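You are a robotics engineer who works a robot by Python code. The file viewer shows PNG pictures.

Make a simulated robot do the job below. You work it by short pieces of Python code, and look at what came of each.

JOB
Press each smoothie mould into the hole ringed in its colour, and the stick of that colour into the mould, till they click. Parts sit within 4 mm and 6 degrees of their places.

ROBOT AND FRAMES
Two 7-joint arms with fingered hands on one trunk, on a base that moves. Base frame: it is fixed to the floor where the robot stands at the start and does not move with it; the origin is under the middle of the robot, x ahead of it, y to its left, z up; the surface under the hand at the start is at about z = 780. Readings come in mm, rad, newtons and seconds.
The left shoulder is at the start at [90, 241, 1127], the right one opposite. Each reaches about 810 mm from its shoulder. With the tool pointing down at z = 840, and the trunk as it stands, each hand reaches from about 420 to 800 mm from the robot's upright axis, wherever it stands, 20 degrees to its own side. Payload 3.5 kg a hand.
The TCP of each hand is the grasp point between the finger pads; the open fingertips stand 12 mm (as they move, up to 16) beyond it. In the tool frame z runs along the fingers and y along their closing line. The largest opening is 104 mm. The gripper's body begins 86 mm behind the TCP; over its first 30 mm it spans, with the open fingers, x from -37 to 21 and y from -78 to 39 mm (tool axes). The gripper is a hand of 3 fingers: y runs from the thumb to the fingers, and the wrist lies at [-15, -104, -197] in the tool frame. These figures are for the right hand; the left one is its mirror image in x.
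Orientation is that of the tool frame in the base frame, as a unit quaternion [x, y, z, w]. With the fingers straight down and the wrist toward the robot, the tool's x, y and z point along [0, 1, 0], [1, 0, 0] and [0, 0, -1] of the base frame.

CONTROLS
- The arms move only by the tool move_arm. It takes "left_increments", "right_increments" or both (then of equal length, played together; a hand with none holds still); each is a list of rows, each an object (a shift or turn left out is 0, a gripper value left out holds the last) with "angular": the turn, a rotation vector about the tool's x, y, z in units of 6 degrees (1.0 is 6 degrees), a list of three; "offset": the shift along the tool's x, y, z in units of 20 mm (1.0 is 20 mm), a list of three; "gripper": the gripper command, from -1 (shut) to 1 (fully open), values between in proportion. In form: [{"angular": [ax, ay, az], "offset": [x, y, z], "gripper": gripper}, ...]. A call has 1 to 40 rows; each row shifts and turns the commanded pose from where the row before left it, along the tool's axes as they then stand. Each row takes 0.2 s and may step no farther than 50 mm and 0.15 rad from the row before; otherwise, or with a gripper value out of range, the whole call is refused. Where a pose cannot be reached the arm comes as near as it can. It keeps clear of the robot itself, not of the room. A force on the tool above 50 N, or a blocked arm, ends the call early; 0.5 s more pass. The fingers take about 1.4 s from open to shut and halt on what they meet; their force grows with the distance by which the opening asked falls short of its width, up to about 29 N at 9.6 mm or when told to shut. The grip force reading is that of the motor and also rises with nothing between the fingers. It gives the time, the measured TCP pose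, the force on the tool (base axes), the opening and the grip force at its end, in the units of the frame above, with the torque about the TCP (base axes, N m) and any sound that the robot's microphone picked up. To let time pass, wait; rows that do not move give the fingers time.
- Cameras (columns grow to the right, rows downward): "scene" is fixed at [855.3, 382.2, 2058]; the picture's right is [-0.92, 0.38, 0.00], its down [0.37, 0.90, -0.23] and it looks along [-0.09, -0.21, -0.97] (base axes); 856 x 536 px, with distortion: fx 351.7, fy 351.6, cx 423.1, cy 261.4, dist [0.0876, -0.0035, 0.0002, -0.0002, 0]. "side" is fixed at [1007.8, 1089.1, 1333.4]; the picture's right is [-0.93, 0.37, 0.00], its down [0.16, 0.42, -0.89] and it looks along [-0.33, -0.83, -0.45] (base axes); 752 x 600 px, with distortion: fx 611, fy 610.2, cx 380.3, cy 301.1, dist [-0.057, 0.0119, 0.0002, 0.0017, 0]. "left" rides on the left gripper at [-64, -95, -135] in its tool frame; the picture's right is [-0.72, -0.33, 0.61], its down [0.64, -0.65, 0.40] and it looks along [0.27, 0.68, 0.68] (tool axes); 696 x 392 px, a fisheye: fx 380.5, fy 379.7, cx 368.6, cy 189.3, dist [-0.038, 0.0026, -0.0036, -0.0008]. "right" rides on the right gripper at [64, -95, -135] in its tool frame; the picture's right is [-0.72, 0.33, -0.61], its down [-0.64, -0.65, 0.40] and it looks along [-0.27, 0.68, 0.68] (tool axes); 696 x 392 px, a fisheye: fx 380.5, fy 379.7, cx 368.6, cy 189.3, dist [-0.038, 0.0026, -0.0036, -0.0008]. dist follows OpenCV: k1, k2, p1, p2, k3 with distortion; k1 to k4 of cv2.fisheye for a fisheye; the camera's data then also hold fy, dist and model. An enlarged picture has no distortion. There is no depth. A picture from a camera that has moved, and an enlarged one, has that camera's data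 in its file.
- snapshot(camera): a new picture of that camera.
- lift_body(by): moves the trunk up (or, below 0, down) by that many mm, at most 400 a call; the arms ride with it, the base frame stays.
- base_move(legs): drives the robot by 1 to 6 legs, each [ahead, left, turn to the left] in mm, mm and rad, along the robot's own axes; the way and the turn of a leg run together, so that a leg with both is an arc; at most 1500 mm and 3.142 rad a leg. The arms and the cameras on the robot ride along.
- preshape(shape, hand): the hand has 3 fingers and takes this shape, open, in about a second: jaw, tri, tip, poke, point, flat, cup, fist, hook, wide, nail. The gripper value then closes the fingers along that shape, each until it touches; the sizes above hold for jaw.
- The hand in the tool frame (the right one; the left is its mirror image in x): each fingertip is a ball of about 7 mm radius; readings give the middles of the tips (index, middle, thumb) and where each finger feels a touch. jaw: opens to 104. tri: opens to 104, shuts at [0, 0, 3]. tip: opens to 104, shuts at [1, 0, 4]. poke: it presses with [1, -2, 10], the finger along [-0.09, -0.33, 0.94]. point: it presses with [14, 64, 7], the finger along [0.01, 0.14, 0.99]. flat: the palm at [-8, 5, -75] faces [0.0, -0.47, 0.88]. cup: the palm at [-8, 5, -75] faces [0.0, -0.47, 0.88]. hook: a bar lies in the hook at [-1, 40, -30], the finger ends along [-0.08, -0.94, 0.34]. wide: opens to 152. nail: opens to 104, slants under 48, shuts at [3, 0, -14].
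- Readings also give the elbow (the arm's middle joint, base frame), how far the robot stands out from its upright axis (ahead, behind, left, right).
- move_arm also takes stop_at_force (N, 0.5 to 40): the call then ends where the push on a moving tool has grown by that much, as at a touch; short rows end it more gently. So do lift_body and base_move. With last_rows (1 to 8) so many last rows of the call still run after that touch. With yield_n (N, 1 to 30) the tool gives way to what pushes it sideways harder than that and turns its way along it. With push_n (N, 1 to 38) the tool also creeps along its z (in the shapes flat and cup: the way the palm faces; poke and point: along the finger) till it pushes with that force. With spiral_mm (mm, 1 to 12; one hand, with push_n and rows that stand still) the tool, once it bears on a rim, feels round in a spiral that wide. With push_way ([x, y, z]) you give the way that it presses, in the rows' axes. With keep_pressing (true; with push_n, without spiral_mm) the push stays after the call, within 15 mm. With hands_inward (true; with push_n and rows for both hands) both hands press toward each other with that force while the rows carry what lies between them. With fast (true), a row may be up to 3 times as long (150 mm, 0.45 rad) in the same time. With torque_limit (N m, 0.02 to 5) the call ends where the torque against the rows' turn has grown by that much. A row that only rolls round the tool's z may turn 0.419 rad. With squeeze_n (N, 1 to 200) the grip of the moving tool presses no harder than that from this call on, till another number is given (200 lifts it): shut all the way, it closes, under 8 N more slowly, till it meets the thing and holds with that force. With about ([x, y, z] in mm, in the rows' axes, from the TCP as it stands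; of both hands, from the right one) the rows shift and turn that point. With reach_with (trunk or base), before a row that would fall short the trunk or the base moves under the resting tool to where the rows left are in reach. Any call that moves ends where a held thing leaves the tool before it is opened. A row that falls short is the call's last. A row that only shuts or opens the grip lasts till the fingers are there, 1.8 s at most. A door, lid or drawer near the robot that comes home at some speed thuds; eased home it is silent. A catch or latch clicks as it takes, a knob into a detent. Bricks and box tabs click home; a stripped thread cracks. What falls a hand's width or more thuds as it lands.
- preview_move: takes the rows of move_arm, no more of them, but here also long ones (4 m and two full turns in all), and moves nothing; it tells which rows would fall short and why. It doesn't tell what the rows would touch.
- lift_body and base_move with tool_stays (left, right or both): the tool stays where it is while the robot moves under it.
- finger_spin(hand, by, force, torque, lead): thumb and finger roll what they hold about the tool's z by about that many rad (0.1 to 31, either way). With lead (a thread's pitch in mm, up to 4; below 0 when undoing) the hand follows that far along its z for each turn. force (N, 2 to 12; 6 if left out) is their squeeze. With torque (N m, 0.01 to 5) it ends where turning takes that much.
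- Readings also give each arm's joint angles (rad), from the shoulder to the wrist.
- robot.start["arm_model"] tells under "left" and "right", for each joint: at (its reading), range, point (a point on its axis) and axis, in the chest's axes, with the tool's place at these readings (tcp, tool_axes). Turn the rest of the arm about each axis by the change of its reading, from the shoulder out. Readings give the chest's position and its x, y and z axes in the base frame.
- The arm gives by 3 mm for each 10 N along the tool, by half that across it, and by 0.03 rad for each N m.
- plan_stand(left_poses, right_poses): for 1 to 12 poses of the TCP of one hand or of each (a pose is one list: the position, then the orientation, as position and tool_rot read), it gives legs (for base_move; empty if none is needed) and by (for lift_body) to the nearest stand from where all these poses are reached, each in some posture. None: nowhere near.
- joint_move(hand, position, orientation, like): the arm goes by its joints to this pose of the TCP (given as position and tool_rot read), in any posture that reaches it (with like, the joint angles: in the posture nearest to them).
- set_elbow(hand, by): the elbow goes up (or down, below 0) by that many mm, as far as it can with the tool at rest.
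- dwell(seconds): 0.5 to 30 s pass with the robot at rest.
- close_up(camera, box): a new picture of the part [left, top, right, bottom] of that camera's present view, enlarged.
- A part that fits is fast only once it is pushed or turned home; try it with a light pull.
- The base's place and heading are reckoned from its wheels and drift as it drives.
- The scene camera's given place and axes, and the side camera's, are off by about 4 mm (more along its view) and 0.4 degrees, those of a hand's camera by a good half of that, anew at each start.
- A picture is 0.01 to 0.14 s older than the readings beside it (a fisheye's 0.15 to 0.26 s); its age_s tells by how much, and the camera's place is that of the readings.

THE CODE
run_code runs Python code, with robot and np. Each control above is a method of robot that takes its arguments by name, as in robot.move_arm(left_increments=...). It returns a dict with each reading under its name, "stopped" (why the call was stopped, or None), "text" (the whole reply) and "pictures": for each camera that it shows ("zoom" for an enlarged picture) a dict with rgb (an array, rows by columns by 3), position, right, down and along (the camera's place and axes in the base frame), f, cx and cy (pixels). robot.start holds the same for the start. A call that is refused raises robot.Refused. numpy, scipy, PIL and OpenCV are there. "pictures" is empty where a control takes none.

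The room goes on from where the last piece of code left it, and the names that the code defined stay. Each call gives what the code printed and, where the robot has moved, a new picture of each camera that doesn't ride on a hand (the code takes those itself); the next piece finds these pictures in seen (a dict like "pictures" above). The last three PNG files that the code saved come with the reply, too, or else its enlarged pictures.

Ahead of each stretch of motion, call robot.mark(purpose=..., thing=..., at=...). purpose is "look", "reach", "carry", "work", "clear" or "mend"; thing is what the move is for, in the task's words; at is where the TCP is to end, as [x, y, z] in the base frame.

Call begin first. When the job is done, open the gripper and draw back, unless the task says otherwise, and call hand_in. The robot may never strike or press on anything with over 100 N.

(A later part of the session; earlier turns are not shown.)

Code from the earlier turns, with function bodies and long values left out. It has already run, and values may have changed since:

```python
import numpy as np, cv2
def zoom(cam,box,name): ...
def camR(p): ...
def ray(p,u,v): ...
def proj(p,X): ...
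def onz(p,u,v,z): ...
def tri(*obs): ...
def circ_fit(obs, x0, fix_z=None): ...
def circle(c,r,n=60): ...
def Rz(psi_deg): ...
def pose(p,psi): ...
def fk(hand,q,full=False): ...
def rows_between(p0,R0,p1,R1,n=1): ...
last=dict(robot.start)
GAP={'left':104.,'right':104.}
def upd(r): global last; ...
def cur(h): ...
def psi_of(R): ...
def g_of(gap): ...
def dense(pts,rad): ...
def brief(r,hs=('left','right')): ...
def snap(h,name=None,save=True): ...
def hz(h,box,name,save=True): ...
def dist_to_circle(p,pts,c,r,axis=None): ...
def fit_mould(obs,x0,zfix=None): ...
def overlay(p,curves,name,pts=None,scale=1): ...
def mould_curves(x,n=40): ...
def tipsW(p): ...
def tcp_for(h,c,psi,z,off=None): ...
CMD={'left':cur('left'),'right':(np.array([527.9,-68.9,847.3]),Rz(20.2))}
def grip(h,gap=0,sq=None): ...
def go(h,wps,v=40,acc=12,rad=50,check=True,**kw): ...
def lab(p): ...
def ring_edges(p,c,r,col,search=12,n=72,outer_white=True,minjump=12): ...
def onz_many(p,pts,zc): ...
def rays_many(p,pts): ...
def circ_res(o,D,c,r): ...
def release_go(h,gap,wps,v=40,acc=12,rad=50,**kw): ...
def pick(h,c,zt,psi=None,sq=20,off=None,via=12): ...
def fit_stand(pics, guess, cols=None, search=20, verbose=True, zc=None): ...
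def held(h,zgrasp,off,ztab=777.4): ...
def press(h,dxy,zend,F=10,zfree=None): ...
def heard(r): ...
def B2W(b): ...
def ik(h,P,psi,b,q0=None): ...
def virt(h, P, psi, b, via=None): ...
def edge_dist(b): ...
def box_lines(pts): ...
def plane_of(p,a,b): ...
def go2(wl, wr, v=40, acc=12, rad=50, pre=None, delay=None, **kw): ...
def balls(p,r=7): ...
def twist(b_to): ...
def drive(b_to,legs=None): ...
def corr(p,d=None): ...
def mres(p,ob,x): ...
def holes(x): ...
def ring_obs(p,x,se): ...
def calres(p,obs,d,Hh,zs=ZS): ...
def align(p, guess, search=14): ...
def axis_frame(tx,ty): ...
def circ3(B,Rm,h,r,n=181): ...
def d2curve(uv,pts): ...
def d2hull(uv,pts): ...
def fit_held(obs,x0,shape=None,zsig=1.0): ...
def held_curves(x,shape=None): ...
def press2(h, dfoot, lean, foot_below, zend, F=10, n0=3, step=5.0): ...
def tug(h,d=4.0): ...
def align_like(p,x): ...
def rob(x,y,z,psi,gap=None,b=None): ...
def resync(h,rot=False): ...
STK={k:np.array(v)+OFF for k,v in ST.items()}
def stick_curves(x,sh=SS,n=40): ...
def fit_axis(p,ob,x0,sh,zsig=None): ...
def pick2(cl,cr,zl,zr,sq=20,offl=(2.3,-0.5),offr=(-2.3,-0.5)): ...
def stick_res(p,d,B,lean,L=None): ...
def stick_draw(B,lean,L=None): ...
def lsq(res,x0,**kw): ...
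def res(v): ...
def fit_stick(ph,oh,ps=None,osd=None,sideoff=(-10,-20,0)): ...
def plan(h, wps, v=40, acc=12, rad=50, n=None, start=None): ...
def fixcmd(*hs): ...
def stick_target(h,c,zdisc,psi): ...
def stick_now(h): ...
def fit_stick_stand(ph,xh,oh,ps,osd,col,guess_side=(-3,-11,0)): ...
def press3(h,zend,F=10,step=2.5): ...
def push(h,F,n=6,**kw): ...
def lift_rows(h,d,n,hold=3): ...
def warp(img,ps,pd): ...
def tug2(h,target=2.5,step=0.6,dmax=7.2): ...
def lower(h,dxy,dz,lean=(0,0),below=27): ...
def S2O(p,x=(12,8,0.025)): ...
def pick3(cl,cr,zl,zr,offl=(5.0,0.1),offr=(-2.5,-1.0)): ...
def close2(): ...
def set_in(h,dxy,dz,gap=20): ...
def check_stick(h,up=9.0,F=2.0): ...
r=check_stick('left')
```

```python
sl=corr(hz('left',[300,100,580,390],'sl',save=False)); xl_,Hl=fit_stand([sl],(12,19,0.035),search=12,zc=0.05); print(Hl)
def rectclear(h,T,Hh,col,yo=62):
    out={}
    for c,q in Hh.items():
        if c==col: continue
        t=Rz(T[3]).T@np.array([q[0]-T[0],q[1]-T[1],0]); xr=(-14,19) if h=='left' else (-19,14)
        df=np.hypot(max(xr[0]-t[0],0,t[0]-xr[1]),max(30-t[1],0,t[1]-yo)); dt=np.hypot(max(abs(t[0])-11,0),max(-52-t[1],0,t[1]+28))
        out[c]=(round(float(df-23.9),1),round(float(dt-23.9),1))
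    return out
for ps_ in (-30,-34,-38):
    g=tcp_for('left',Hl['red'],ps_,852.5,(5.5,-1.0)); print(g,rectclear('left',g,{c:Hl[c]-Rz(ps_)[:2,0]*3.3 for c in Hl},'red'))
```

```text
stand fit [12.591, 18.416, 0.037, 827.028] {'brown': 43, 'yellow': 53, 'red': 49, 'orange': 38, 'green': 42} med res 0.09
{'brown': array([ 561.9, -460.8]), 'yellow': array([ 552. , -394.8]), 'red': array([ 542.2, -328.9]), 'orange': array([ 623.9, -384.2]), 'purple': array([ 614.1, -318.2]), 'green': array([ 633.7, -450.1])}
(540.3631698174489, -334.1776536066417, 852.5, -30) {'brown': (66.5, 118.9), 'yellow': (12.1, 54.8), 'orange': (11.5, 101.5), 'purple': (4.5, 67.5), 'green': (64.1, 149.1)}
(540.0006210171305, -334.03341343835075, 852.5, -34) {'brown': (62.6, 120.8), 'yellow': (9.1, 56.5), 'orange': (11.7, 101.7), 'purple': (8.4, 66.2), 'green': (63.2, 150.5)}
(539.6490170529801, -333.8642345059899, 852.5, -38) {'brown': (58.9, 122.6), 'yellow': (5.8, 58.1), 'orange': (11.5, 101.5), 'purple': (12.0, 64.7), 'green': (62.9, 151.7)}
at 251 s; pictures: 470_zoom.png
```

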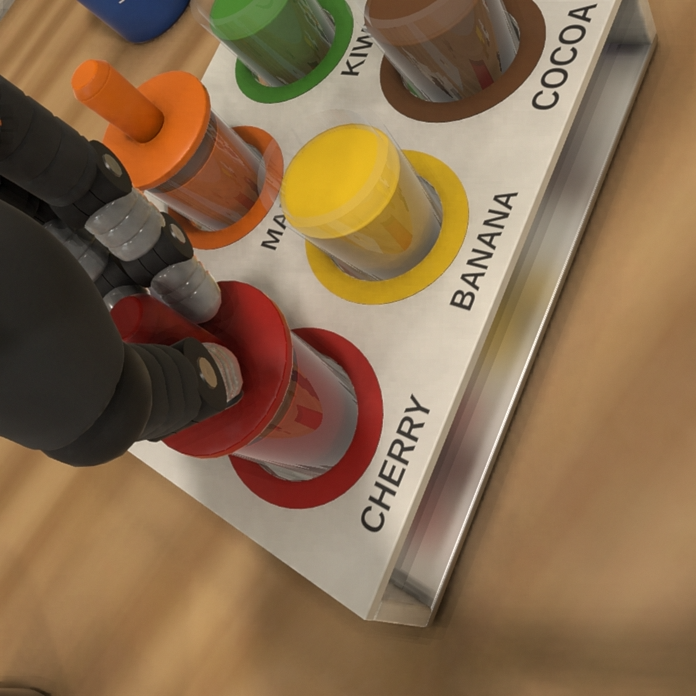

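```python
g=tcp_for('left',Hl['red'],-35,852.5,(5.3,-1.0)); print(g)
robot.mark(purpose='mend',thing='cherry mould',at=list(g[:3]))
resync('left',True)
r=release_go('left',60,[(g[0],g[1],886,-35,60),(*g,60)],v=18,acc=7,rad=4); fixcmd('left')
err=Rz(-35).T@(cur('left')[0]-np.array(g[:3])); print('err',err)
if not r['stopped'] and not heard(r) and np.linalg.norm(last['left_wrist_force'])<2.5 and np.abs(err[:2]).max()<2:
    r=grip('left',0,18); print(last['left_touch'])
ss=zoom('side',[310,170,380,235],'s2')
```

```text
(540.026341345293, -333.82959615691, 852.5, -35)
left p [ 540.3 -333.3  852.7] psi -35.1 tilt [0. 0.] F [-0.1, 0.5, -1.2] M [0.0, 0.01, 0.01] gap 59.2 grip 0.0
  > right_touch: [[2.5, 7.2, 2.9], [-8.1, 7.2, 3.6], [-1.2, -6.1, 3.4]]
  > left joints allow a turn about the tool's z of: [3.491, -2.269]
t 253.9 base [46.7, -363.7, -0.061]
err [ 0.6 -0.1 -0.2]
left p [ 540.3 -333.3  852.6] psi -35.1 tilt [0. 0.] F [-0.2, 0.4, -0.4] M [0.0, -0.03, -0.01] gap 29.5 grip 14.0
  > left_mean force: [0.08, 0.06, 0.21]
  > left_touch: [[-3.9, 16.1, 4.0], [9.4, 16.0, 4.0], [0.7, -19.7, 3.0]]
  > right_mean force: [-0.02, 0.15, -0.29]
  > right_touch: [[2.2, 7.1, 4.6], [-7.1, 6.7, 3.8], [-1.2, -5.5, 2.4]]
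  > left joints allow a turn about the tool's z of: [3.491, -2.269]
t 255.8 base [46.7, -363.7, -0.061]
[[-7.1, 19.5, 4.1], [10.7, 21.6, 4.2], [-0.1, -25.4, 3.1]]
[[-3.9, 16.1, 4.0], [9.4, 16.0, 4.0], [0.7, -19.7, 3.0]]
at 256 s; pictures: scene, side, s2.png
```

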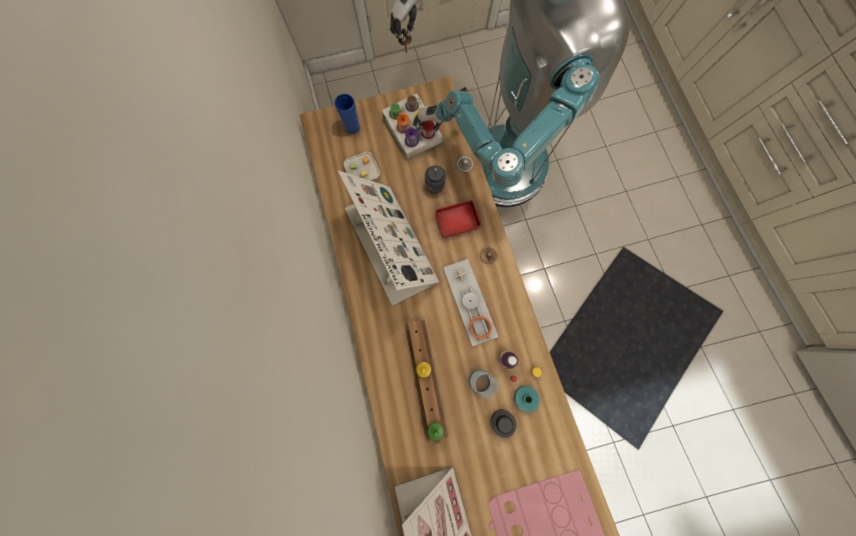

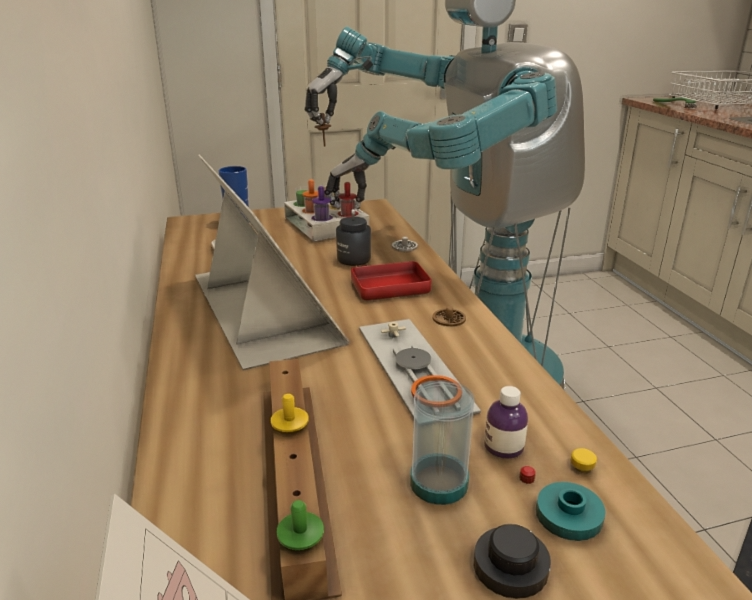

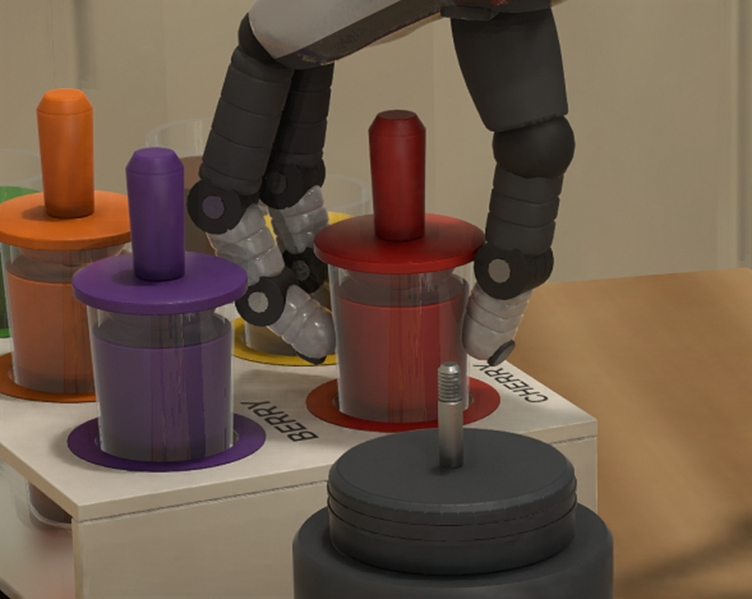

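```python
robot.mark(purpose='work',thing='cherry mould',at=[540.3,-333.3,850])
r=press3('left',838,12,step=5.); print(heard(r),last['left_fingertips'])
ss=zoom('side',[310,170,380,235],'s2')
```

```text
STOPPED: stopped in row 3 (left hand): the force on the tool changed by as much as was asked; the commanded pose now lies on the row's line, as far along as the tool got
left p [ 539.8 -333.8  850.7] psi -35.1 tilt [ 0.1 -0.1] F [-1.5, -1.7, 1.3] M [-0.02, -0.06, -0.04] gap 29.1 grip 17.9
  > left_touch: [[-4.5, 16.8, 4.0], [8.1, 16.4, 3.1], [-0.2, -19.8, 1.9]]
  > right_touch: [[1.9, 7.8, 3.9], [-8.4, 6.8, 3.6], [-1.0, -5.0, 2.6]]
  > left joints allow a turn about the tool's z of: [3.491, -2.269]
  > heard: snap
  > stopped in row 3 (left hand): the force on the tool changed by as much as was asked; the commanded pose now lies on the row's line, as far along as the tool got
t 257.0 base [46.7, -363.7, -0.061]
['heard: snap'] [[-6.2, 20.4, 4.1], [10.6, 20.3, 3.8], [-0.1, -25.4, 3.1]]
at 257 s; pictures: scene, side, s2.png
```

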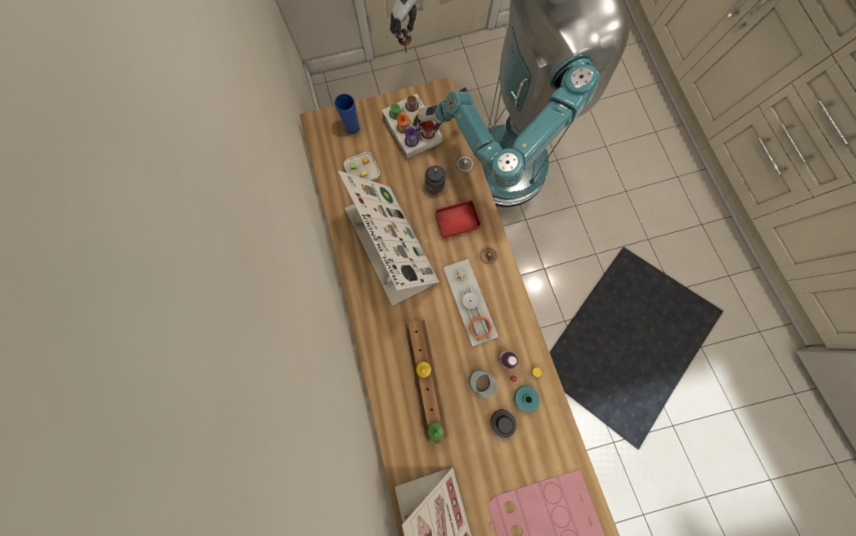

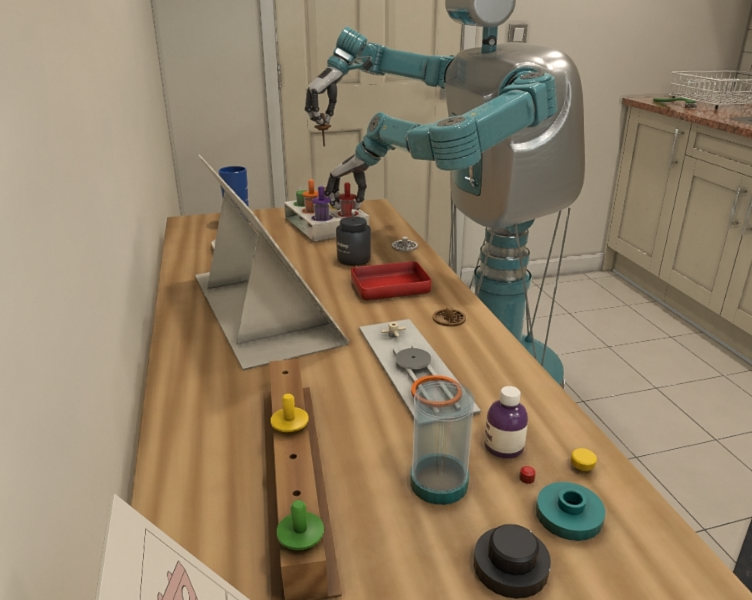

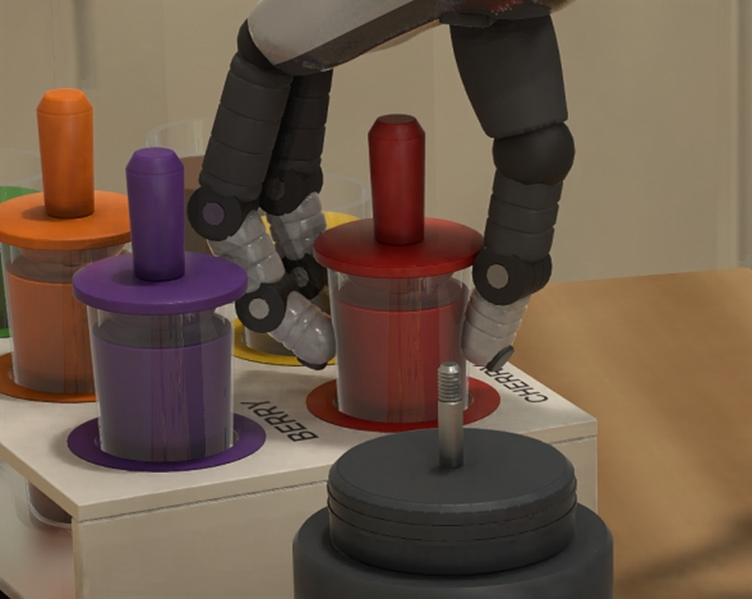

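```python
r=tug2('left',2.0); print(heard(r))
ss=zoom('side',[310,170,380,235],'s2')
pr=hz('right',[240,190,420,360],'r1'); s3=zoom('side',[300,105,345,150],'s3'); print(last['right_fingertips'],last['right_finger_force'],last['right_finger_gap'])
```

```text
STOPPED: stopped in row 6 (left hand): the force on the tool changed by as much as was asked; the commanded pose now lies on the row's line, as far along as the tool got
left p [ 539.7 -333.5  851. ] psi -35.2 tilt [0.2 0.3] F [-1.8, -3.2, 0.0] M [0.0, -0.02, -0.02] gap 28.7 grip 18.0
  > left_touch: [[-4.2, 17.1, 3.3], [9.6, 16.5, 4.2], [0.0, -19.4, 2.8]]
  > right_touch: [[1.8, 7.0, 2.7], [-6.8, 7.0, 3.6], [-1.3, -6.1, 3.6]]
  > left joints allow a turn about the tool's z of: [3.491, -2.269]
  > stopped in row 6 (left hand): the force on the tool changed by as much as was asked; the commanded pose now lies on the row's line, as far along as the tool got
t 258.8 base [46.7, -363.7, -0.061]
rose 0.3
[]
[[6.0, 10.9, 3.7], [-11.3, 10.9, 3.5], [-0.7, -12.4, 3.4]] 4.2 7.9
at 259 s; pictures: scene, side, s2.png, r1.png, s3.png
```

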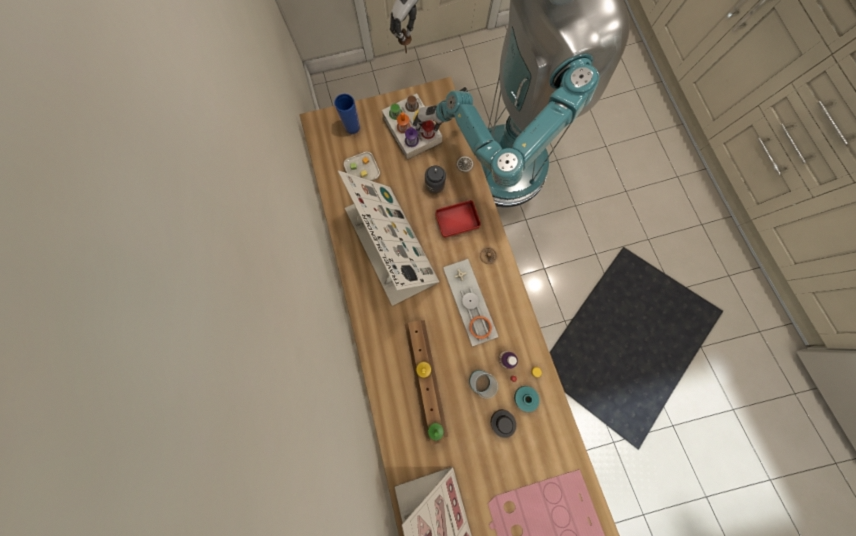

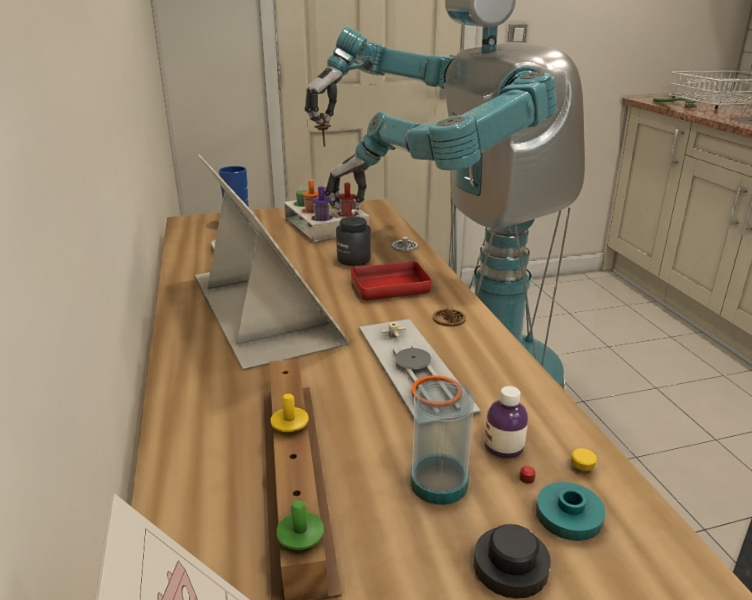

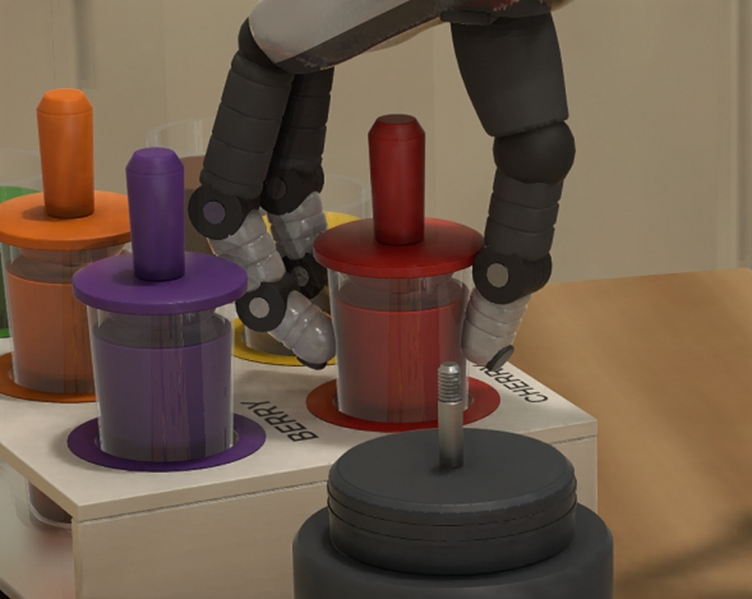

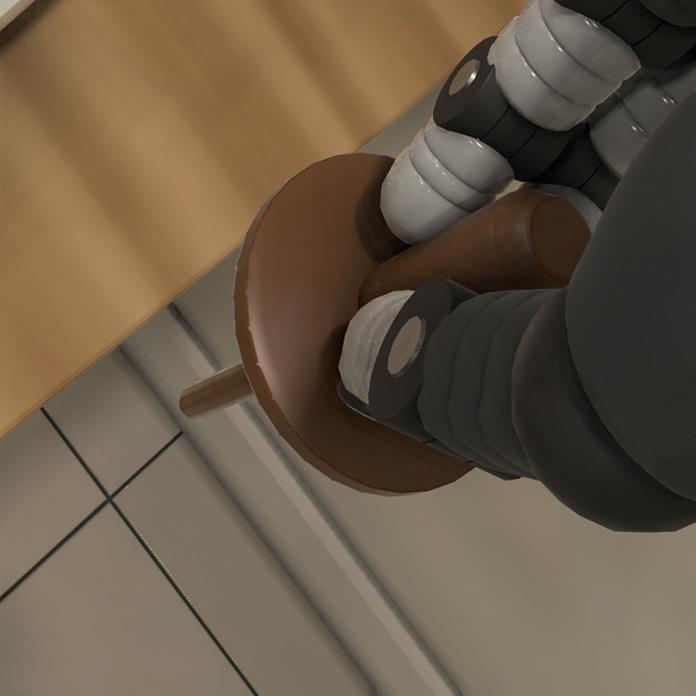

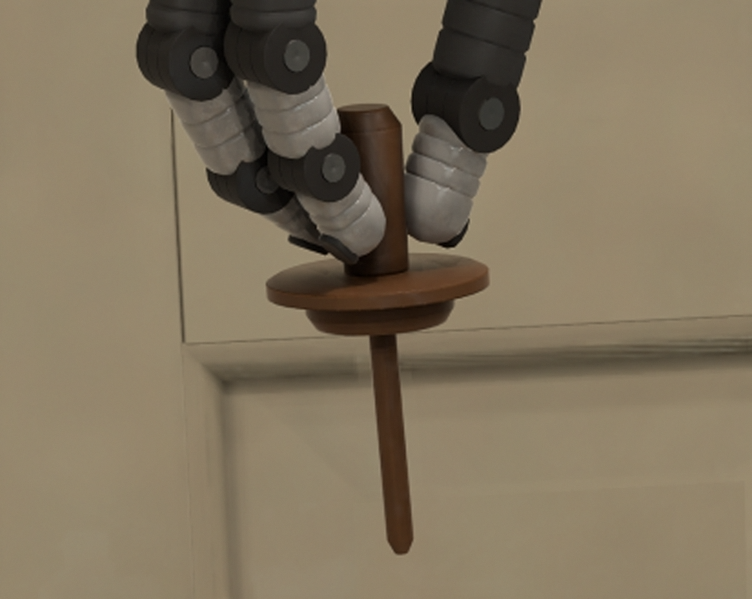

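```python
ohr={'disc':[(350,154),(300,173),(262,213),(470,472),(440,487)],'low':[(234,295),(246,368),(288,442),(340,482),(392,496)],'tip':(190,403),'topc':(560,229)}
osr={'disc':[(266,286),(489,270),(440,255),(310,264)],'low':[(380,308),(315,309),(445,299)],'tip':(401,544),'topc':(363,108),'rod':[(383,345),(393,450)]}
vr=fit_stick(pr,ohr,s3,osr,sideoff=(-22,-31,-1))
T=stick_target('right',(559.8,-461.0),893,22); print(T)
TL=rob(500,210,1012,-18,44); p0=cur('left')[0]; resync('left',True)
robot.mark(purpose='carry',thing='brown stick',at=[T[0],T[1],889])
r=go2([(p0[0],p0[1],945,-35,60),TL],[(T[0],T[1],990,22),T],v={'left':42,'right':35},acc=10,rad={'left':25,'right':35},pre={'left':60},delay={'left':2,'right':7}); fixcmd('left','right'); print(heard(r))
pr=hz('right',[240,190,420,360],'r1'); sr=hz('right',[150,120,440,390],'sr',save=False)
xr_,Hr=fit_stand([sr],(10,19,0.036),search=16,zc=0.05); print(Hr['brown'],stick_now('right'),last['right_fingertips'])
overlay(sr,[circle((*Hr[c],xr_[3]),27.8) for c in Hr],'o2')
ss=zoom('side',[285,155,375,240],'s1')
```

```text
right disc [ 534.9 -581.6 1008.2] lean [ 2.7 -0.9] in tool [-0.9 -0.9 15.4] [-1.6  2.5] max res 1.6 mean 0.32
(559.5062270753526, -459.64350925643237, 908.4132833250924, 22)
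left p [ 558.8 -185.1 1013.7] psi -21.5 tilt [-0.1 -0.3] F [0.7, -1.0, -0.2] M [-0.03, 0.0, 0.0] gap 44.7 grip 0.0
right p [ 559.7 -459.6  907.5] psi 21.9 tilt [ 3.  -0.7] F [0.0, 0.0, 0.1] M [0.01, -0.04, -0.01] gap 7.8 grip 2.4
  > right_touch: [[2.7, 7.3, 3.8], [-7.3, 7.1, 4.0], [-0.4, -6.2, 3.0]]
  > left joints allow a turn about the tool's z of: [3.316, -2.618]
  > right joints allow a turn about the tool's z of: [2.269, -3.491]
t 263.6 base [46.7, -363.7, -0.061]
[]
stand fit [10.07, 20.142, 0.035, 825.912] {'brown': 42, 'yellow': 51, 'red': 25, 'orange': 52, 'purple': 29, 'green': 22} med res 0.05
[ 559.3 -459. ] (array([ 560. , -461. ,  892.1]), array([-0.1,  0.1])) [[6.0, 10.9, 3.7], [-11.3, 10.9, 3.5], [-0.7, -12.4, 3.4]]
at 264 s; pictures: scene, side, r1.png, o2.png, s1.png
```

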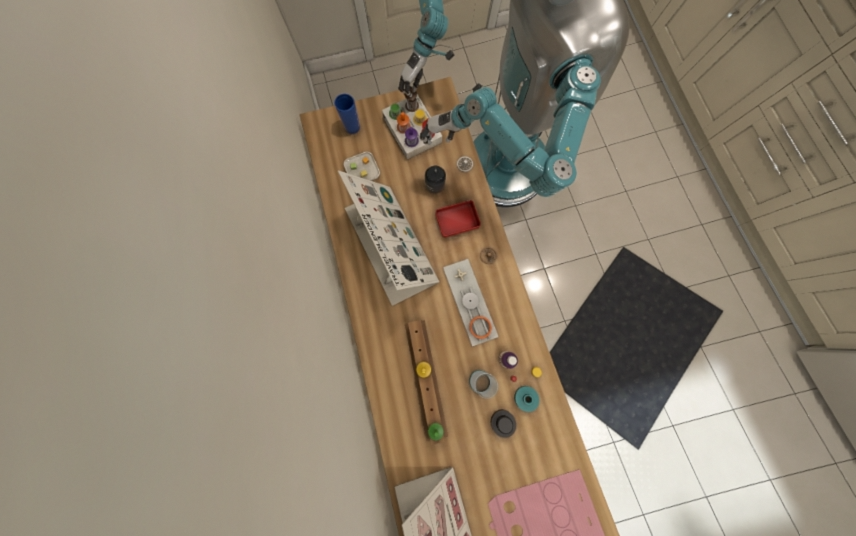

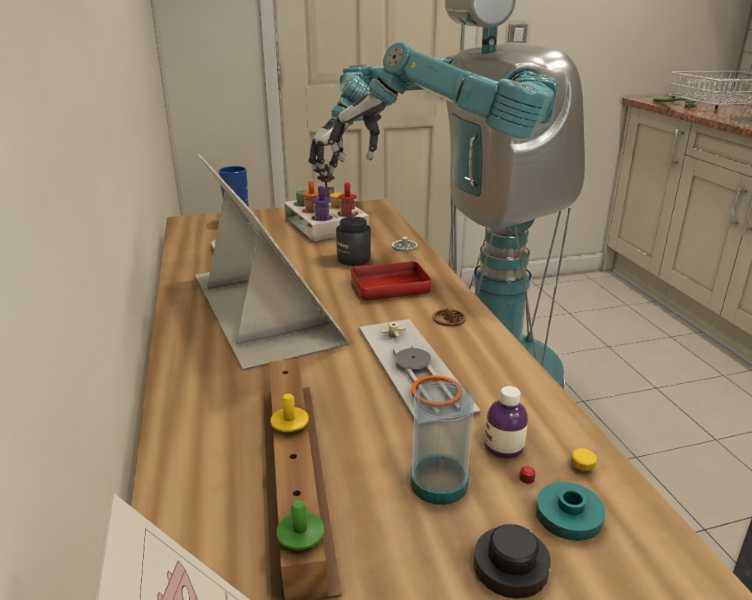

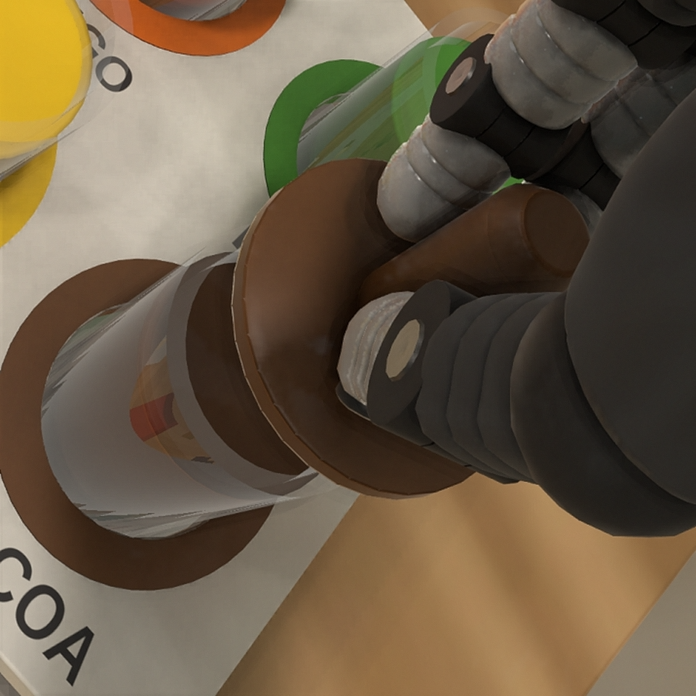

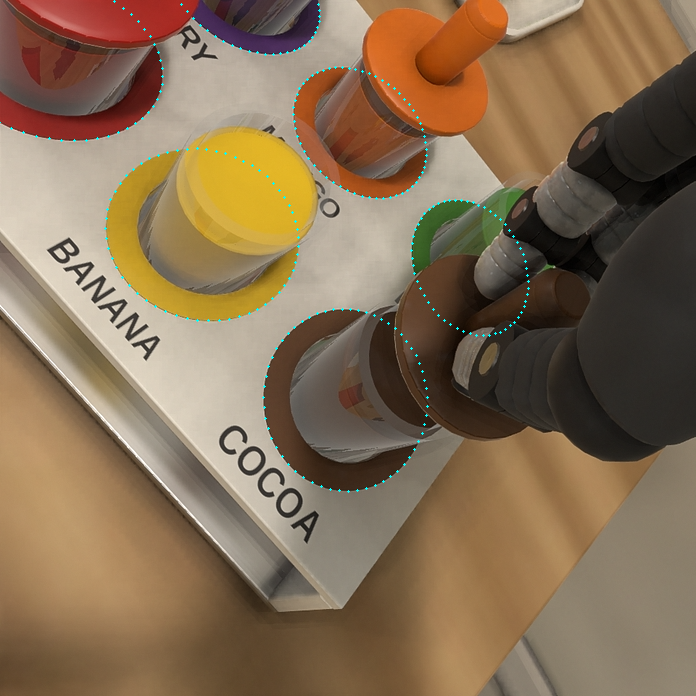

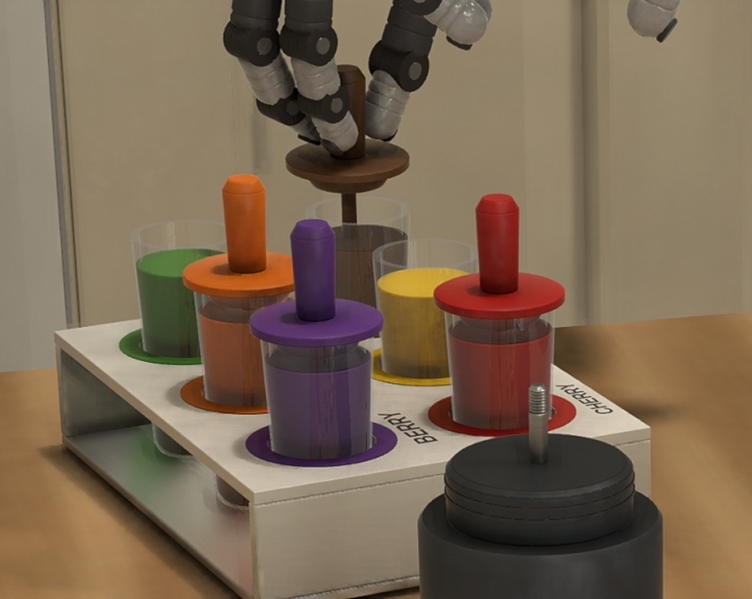

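```python
ohr={'disc':[(350,159),(300,177),(262,216),(470,476),(440,490)],'low':[(232,298),(244,370),(286,444),(340,485),(392,498)],'topc':(556,226)}
osr={'disc':[(286,160),(409,157),(385,145),(310,146)],'low':[(348,183),(315,180),(380,179)],'topc':(345,68),'rod':[(348.5,198),(349.5,220)]}
v=fit_stick_stand(pr,xr_,ohr,ss,osr,'brown',guess_side=(-3.5,-12.4,-0.008))
```

```text
side align [ -3.8 -13.7  -0.  823.9] | disc off the axis [ 2.5 -2.2] z 891.4 lean [0.4 2.1] res max 1.6 mean 0.34
at 264 s; pictures: o1.png, o2.png
```

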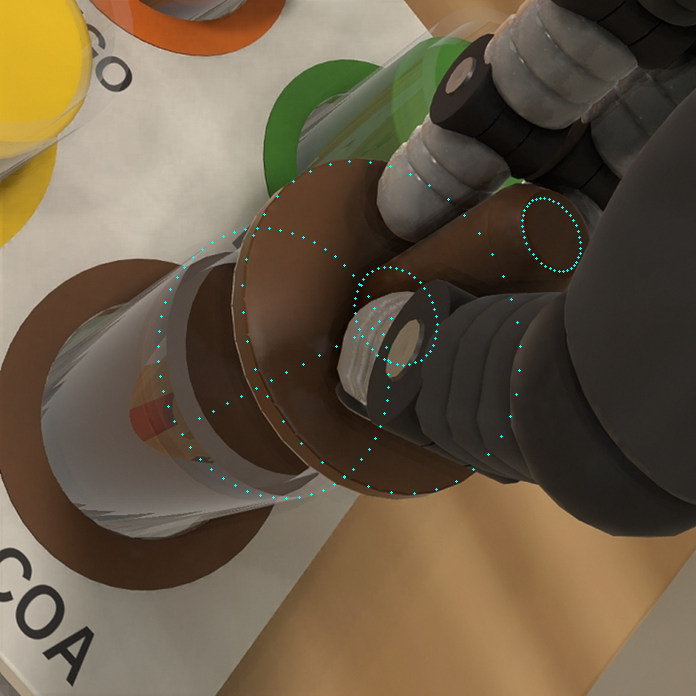

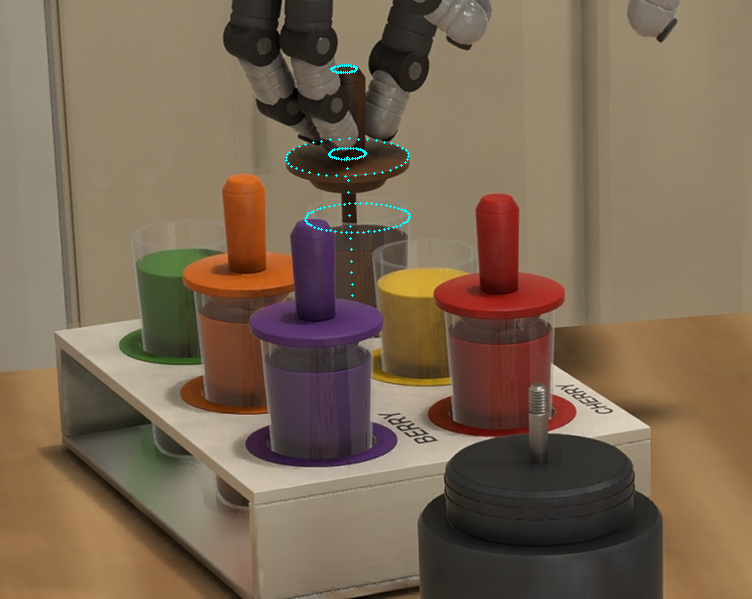

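```python
r=set_in('right',(-2.5,2.1),16.3)
pr=hz('right',[240,190,420,360],'r1'); ss=zoom('side',[300,160,360,220],'s1')
```

```text
right p [ 558.6 -459.2  892.4] psi 21.9 tilt [ 3.2 -0.6] F [-1.1, 0.1, -0.6] M [-0.01, -0.01, 0.02] gap 7.8 grip 2.5
  > right_touch: [[1.5, 7.6, 4.3], [-6.6, 6.6, 3.6], [-0.5, -6.2, 2.9]]
  > right joints allow a turn about the tool's z of: [2.269, -3.491]
t 264.8 base [46.7, -363.7, -0.061]
right p [ 558.9 -459.1  892.5] psi 21.9 tilt [ 3.2 -0.6] F [0.2, 0.5, 0.1] M [-0.01, 0.02, 0.0] gap 18.1 grip 0.1
  > left_mean force: [-0.07, -0.02, 0.21]
  > right_mean force: [-0.15, -0.12, 0.1]
  > right joints allow a turn about the tool's z of: [2.269, -3.491]
t 266.0 base [46.7, -363.7, -0.061]
[[7.0, 15.8, 3.7], [-10.7, 16.9, 3.7], [-0.6, -17.7, 2.7]]
at 266 s; pictures: scene, side, r1.png, s1.png
```

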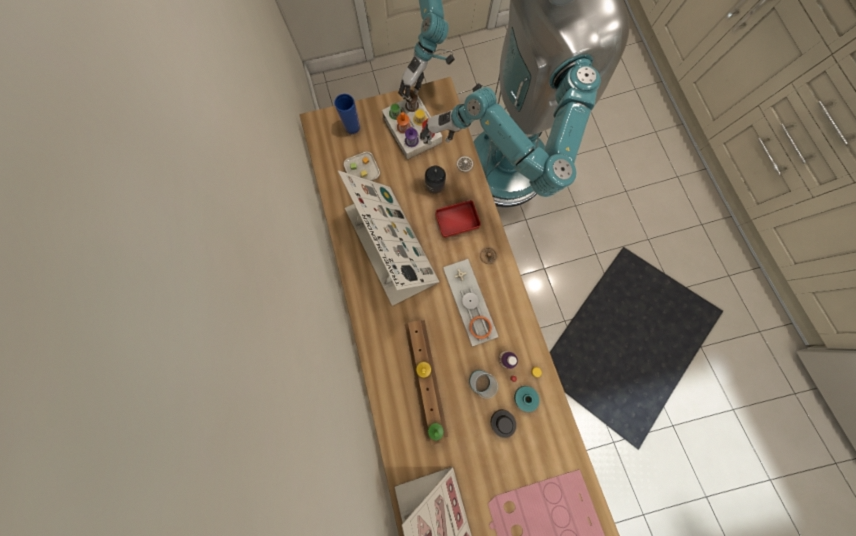

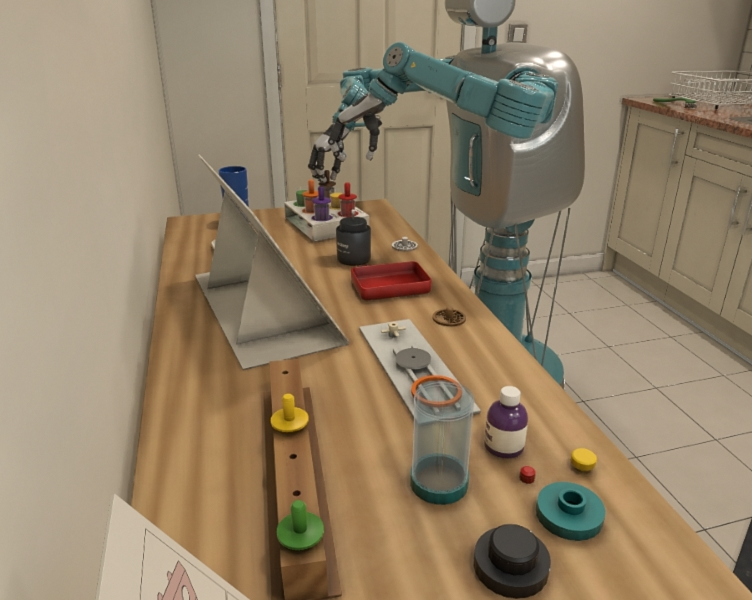

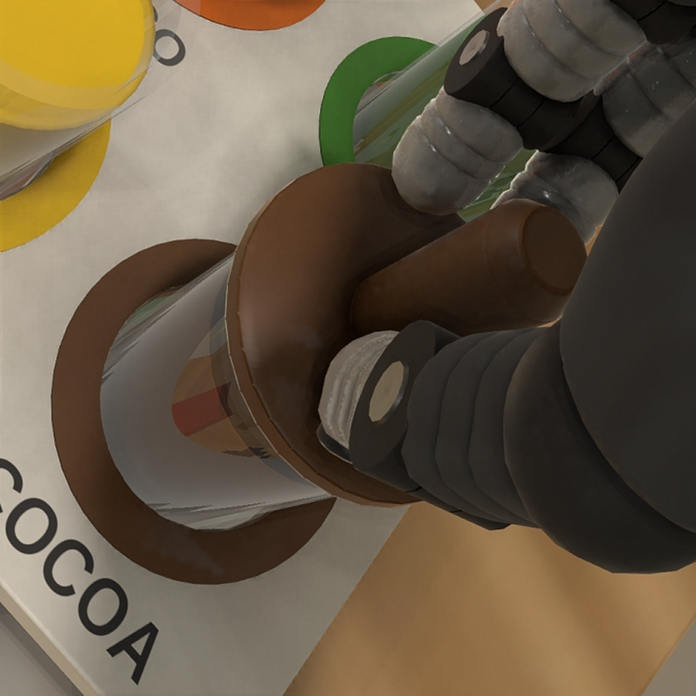

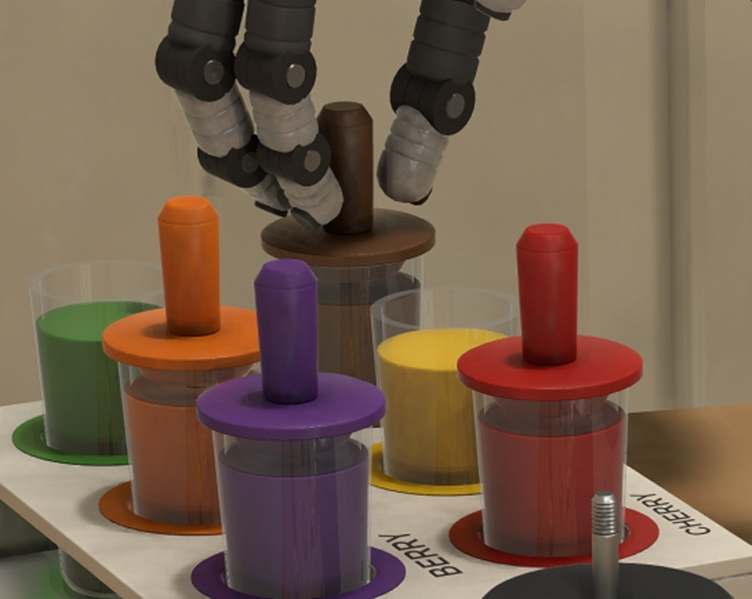

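```python
def press_disc(h,F=8,dxy=(0,0),n=5):
    p0,R0=CMD[h]; R1=Rz(psi_of(R0)); rows=rows_between(p0,R0,p0+np.array([*dxy,0]),R1,1)
    rows=[{k_:[float(x) for x in v_] for k_,v_ in r_.items()} for r_ in rows]+[{'offset':[0,0,0]}]*n
    r=upd(robot.move_arm(**{h+'_increments':rows},push_n=F)); CMD[h]=(cur(h)[0],R1); brief(r,(h,)); print(last[h+'_fingertips'])
    if not heard(r) and not r['stopped']: r=push(h,F+3,n=4)
    return r
robot.mark(purpose='work',thing='brown stick',at=[558.9,-459.1,886])
r=press_disc('right')
pr=hz('right',[240,190,420,360],'r1'); ss=zoom('side',[300,160,360,220],'s2')
```

```text
right p [ 558.9 -459.3  887.5] psi 22.0 tilt [0. 0.] F [-0.1, -0.4, 7.9] M [-0.08, 0.12, 0.02] gap 20.7 grip 0.1
  > left_mean force: [0.37, 0.22, -0.05]
  > right_mean force: [-0.86, -0.26, 6.11]
  > right_touch: [[9.7, 18.6, 12.1], -, [0.6, -21.2, 12.3]]
  > right joints allow a turn about the tool's z of: [2.269, -3.316]
  > heard: snap
t 267.8 base [46.7, -363.7, -0.061]
[[5.6, 17.2, 4.5], [-11.5, 16.9, 3.8], [-0.6, -17.7, 2.7]]
at 268 s; pictures: scene, side, r1.png, s2.png
```

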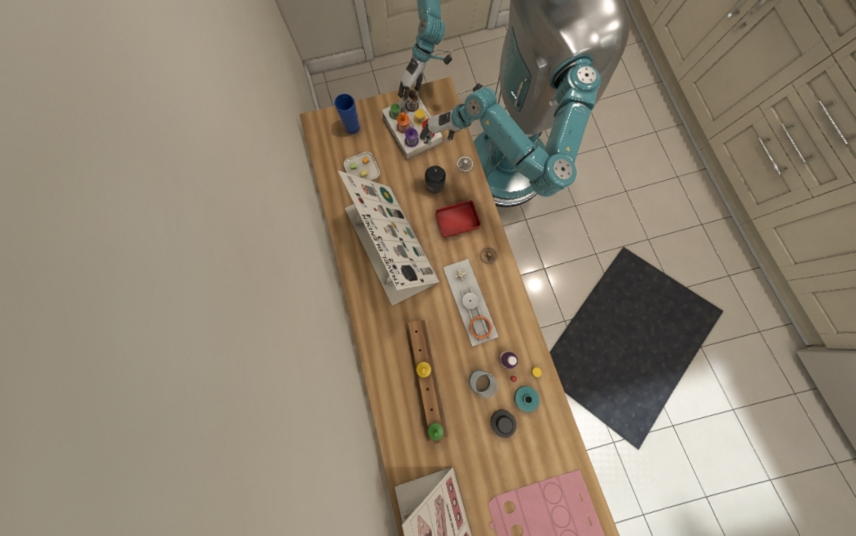

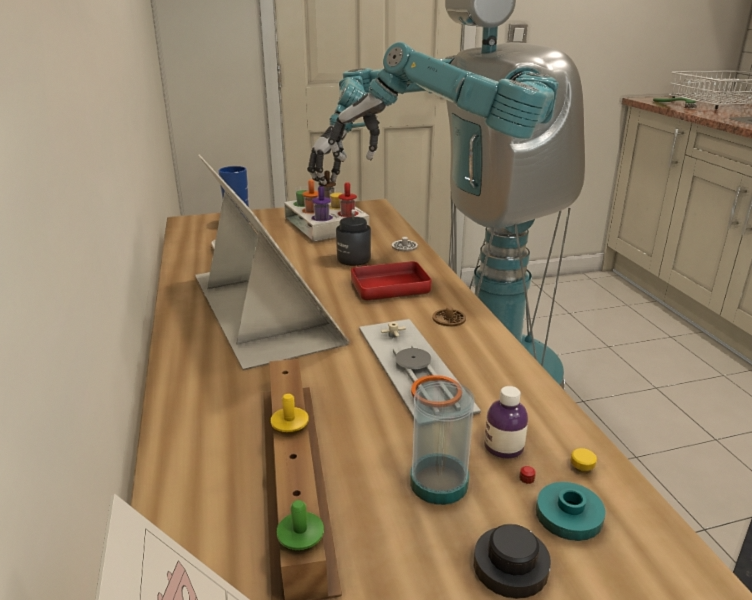

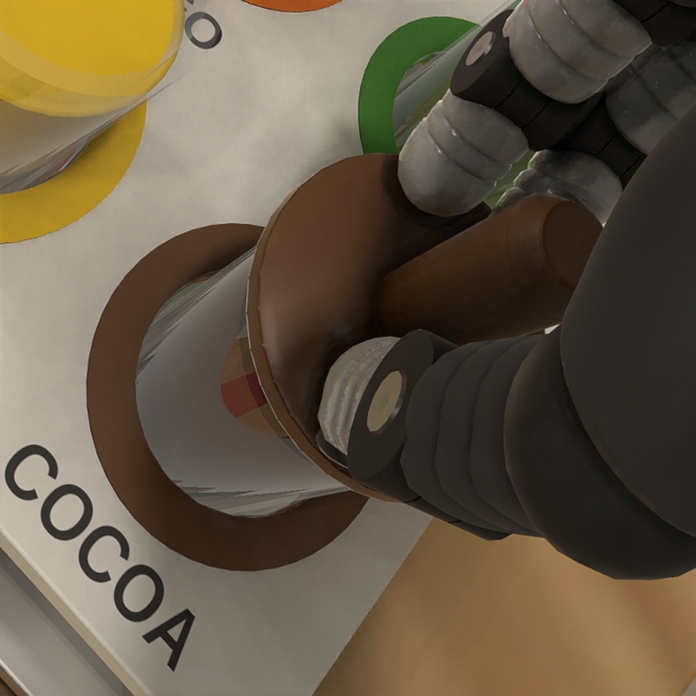

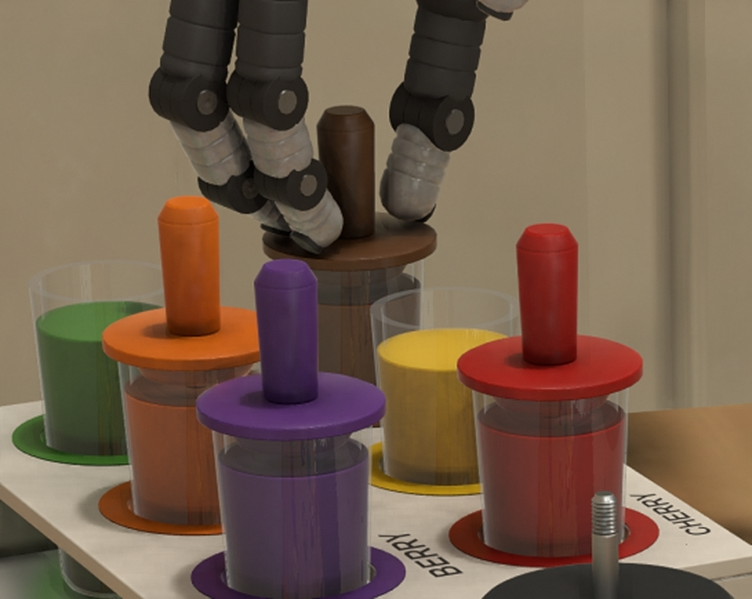

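```python
p0=cur('right')[0]
robot.mark(purpose='clear',thing='brown stick',at=[555,-470,1012])
CMD['right']=(p0-np.array([0,0,3.5]),CMD['right'][1])
r=go('right',[(p0[0],p0[1],p0[2]+4,22,24),(p0[0],p0[1],p0[2]+20,22,40),(p0[0],p0[1],940,22,44),(555,-470,1012,14,44)],v=40,acc=8,rad=3); fixcmd('right'); print(heard(r))
ss=zoom('side',[300,160,360,220],'s2')
# where the base truly stood at the rack last time
th=0.033; A=np.array([[np.cos(th),np.sin(th)],[-np.sin(th),np.cos(th)]]); bt=STK['brown']+A@(np.array([163.6,445.9])-np.array([853.7,432.7])); print(bt,edge_dist(bt),np.array([163.6,445.9])-S2O(bt))
X2=(10.5,19.5,0.036); print(S2O((180,490),X2),edge_dist((180,490)),S2O(STK['yellow'],X2),S2O(STK['green'],X2))
print(ik('right',(*STK['yellow'],866),12,(180,490,-0.115)),ik('left',(*STK['green'],866),-22,(180,490,-0.115)))
```

```text
right p [ 553.  -468.6 1011. ] psi 14.0 tilt [0.3 0.2] F [-0.3, -0.6, 0.2] M [0.01, 0.01, -0.06] gap 43.5 grip 0.1
  > right joints allow a turn about the tool's z of: [2.618, -3.316]
t 270.1 base [46.7, -363.7, -0.061]
[]
[186.6 438.7] 260.9470811703069 [-14.    9.2]
[158.4 494.7] 273.03999624133 [866.  493.4] [894.7 676.9]
(0.0, [1.55, -0.26, -1.13, 0.43, 0.81, -0.96, 0.38], array([ 534.,  310., 1077.])) (0.0, [1.4, 0.49, -1.0, 1.0, 1.01, -1.06, 0.13], array([ 575.,  809., 1040.]))
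at 270 s; pictures: scene, side, s2.png
```

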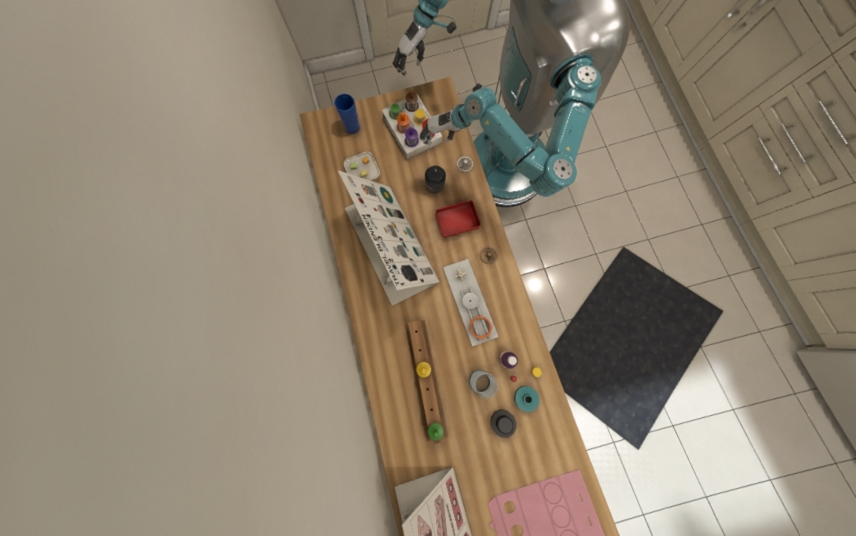

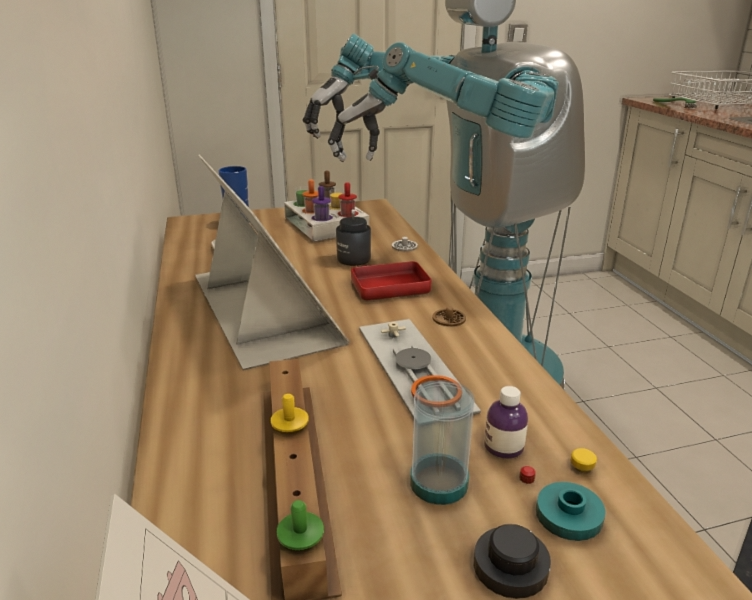

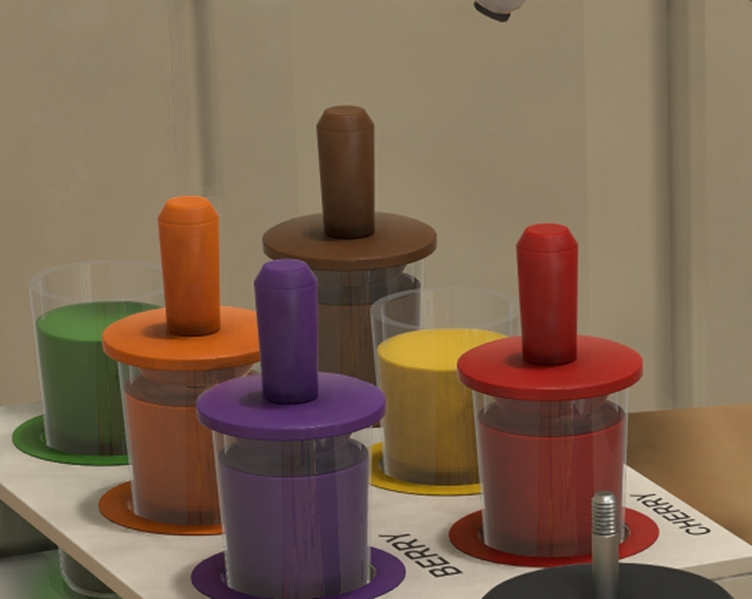

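```python
SO={c:S2O(STK[c],X2)+np.array([-14,15]) for c in STK}
robot.mark(purpose='reach',thing='yellow stick and green stick',at=[*SO['yellow'],866])
r=drive((146.5,508,-0.074))
pr=snap('right','r0'); pl=snap('left','l0')
overlay(pr,[circle((*SO[c],847.5),23.9) for c in ('yellow','green')],'r0',scale=2)
overlay(corr(pl),[circle((*SO[c],847.5),23.9) for c in ('yellow','green')],'l0',scale=2)
```

```text
left p [ 663.   679.1 1011.6] psi -22.0 tilt [-0.3 -0.2] F [-0.6, 0.6, -0.5] M [0.01, -0.01, -0.01] gap 44.8 grip 0.0
right p [ 657.1  394.7 1010.9] psi 13.6 tilt [0.4 0.1] F [0.3, -0.3, 0.2] M [0.0, 0.02, 0.02] gap 43.5 grip 0.1
t 274.8 base [148.1, 505.0, -0.068]
at 275 s; pictures: scene, side, r0.png, l0.png
```

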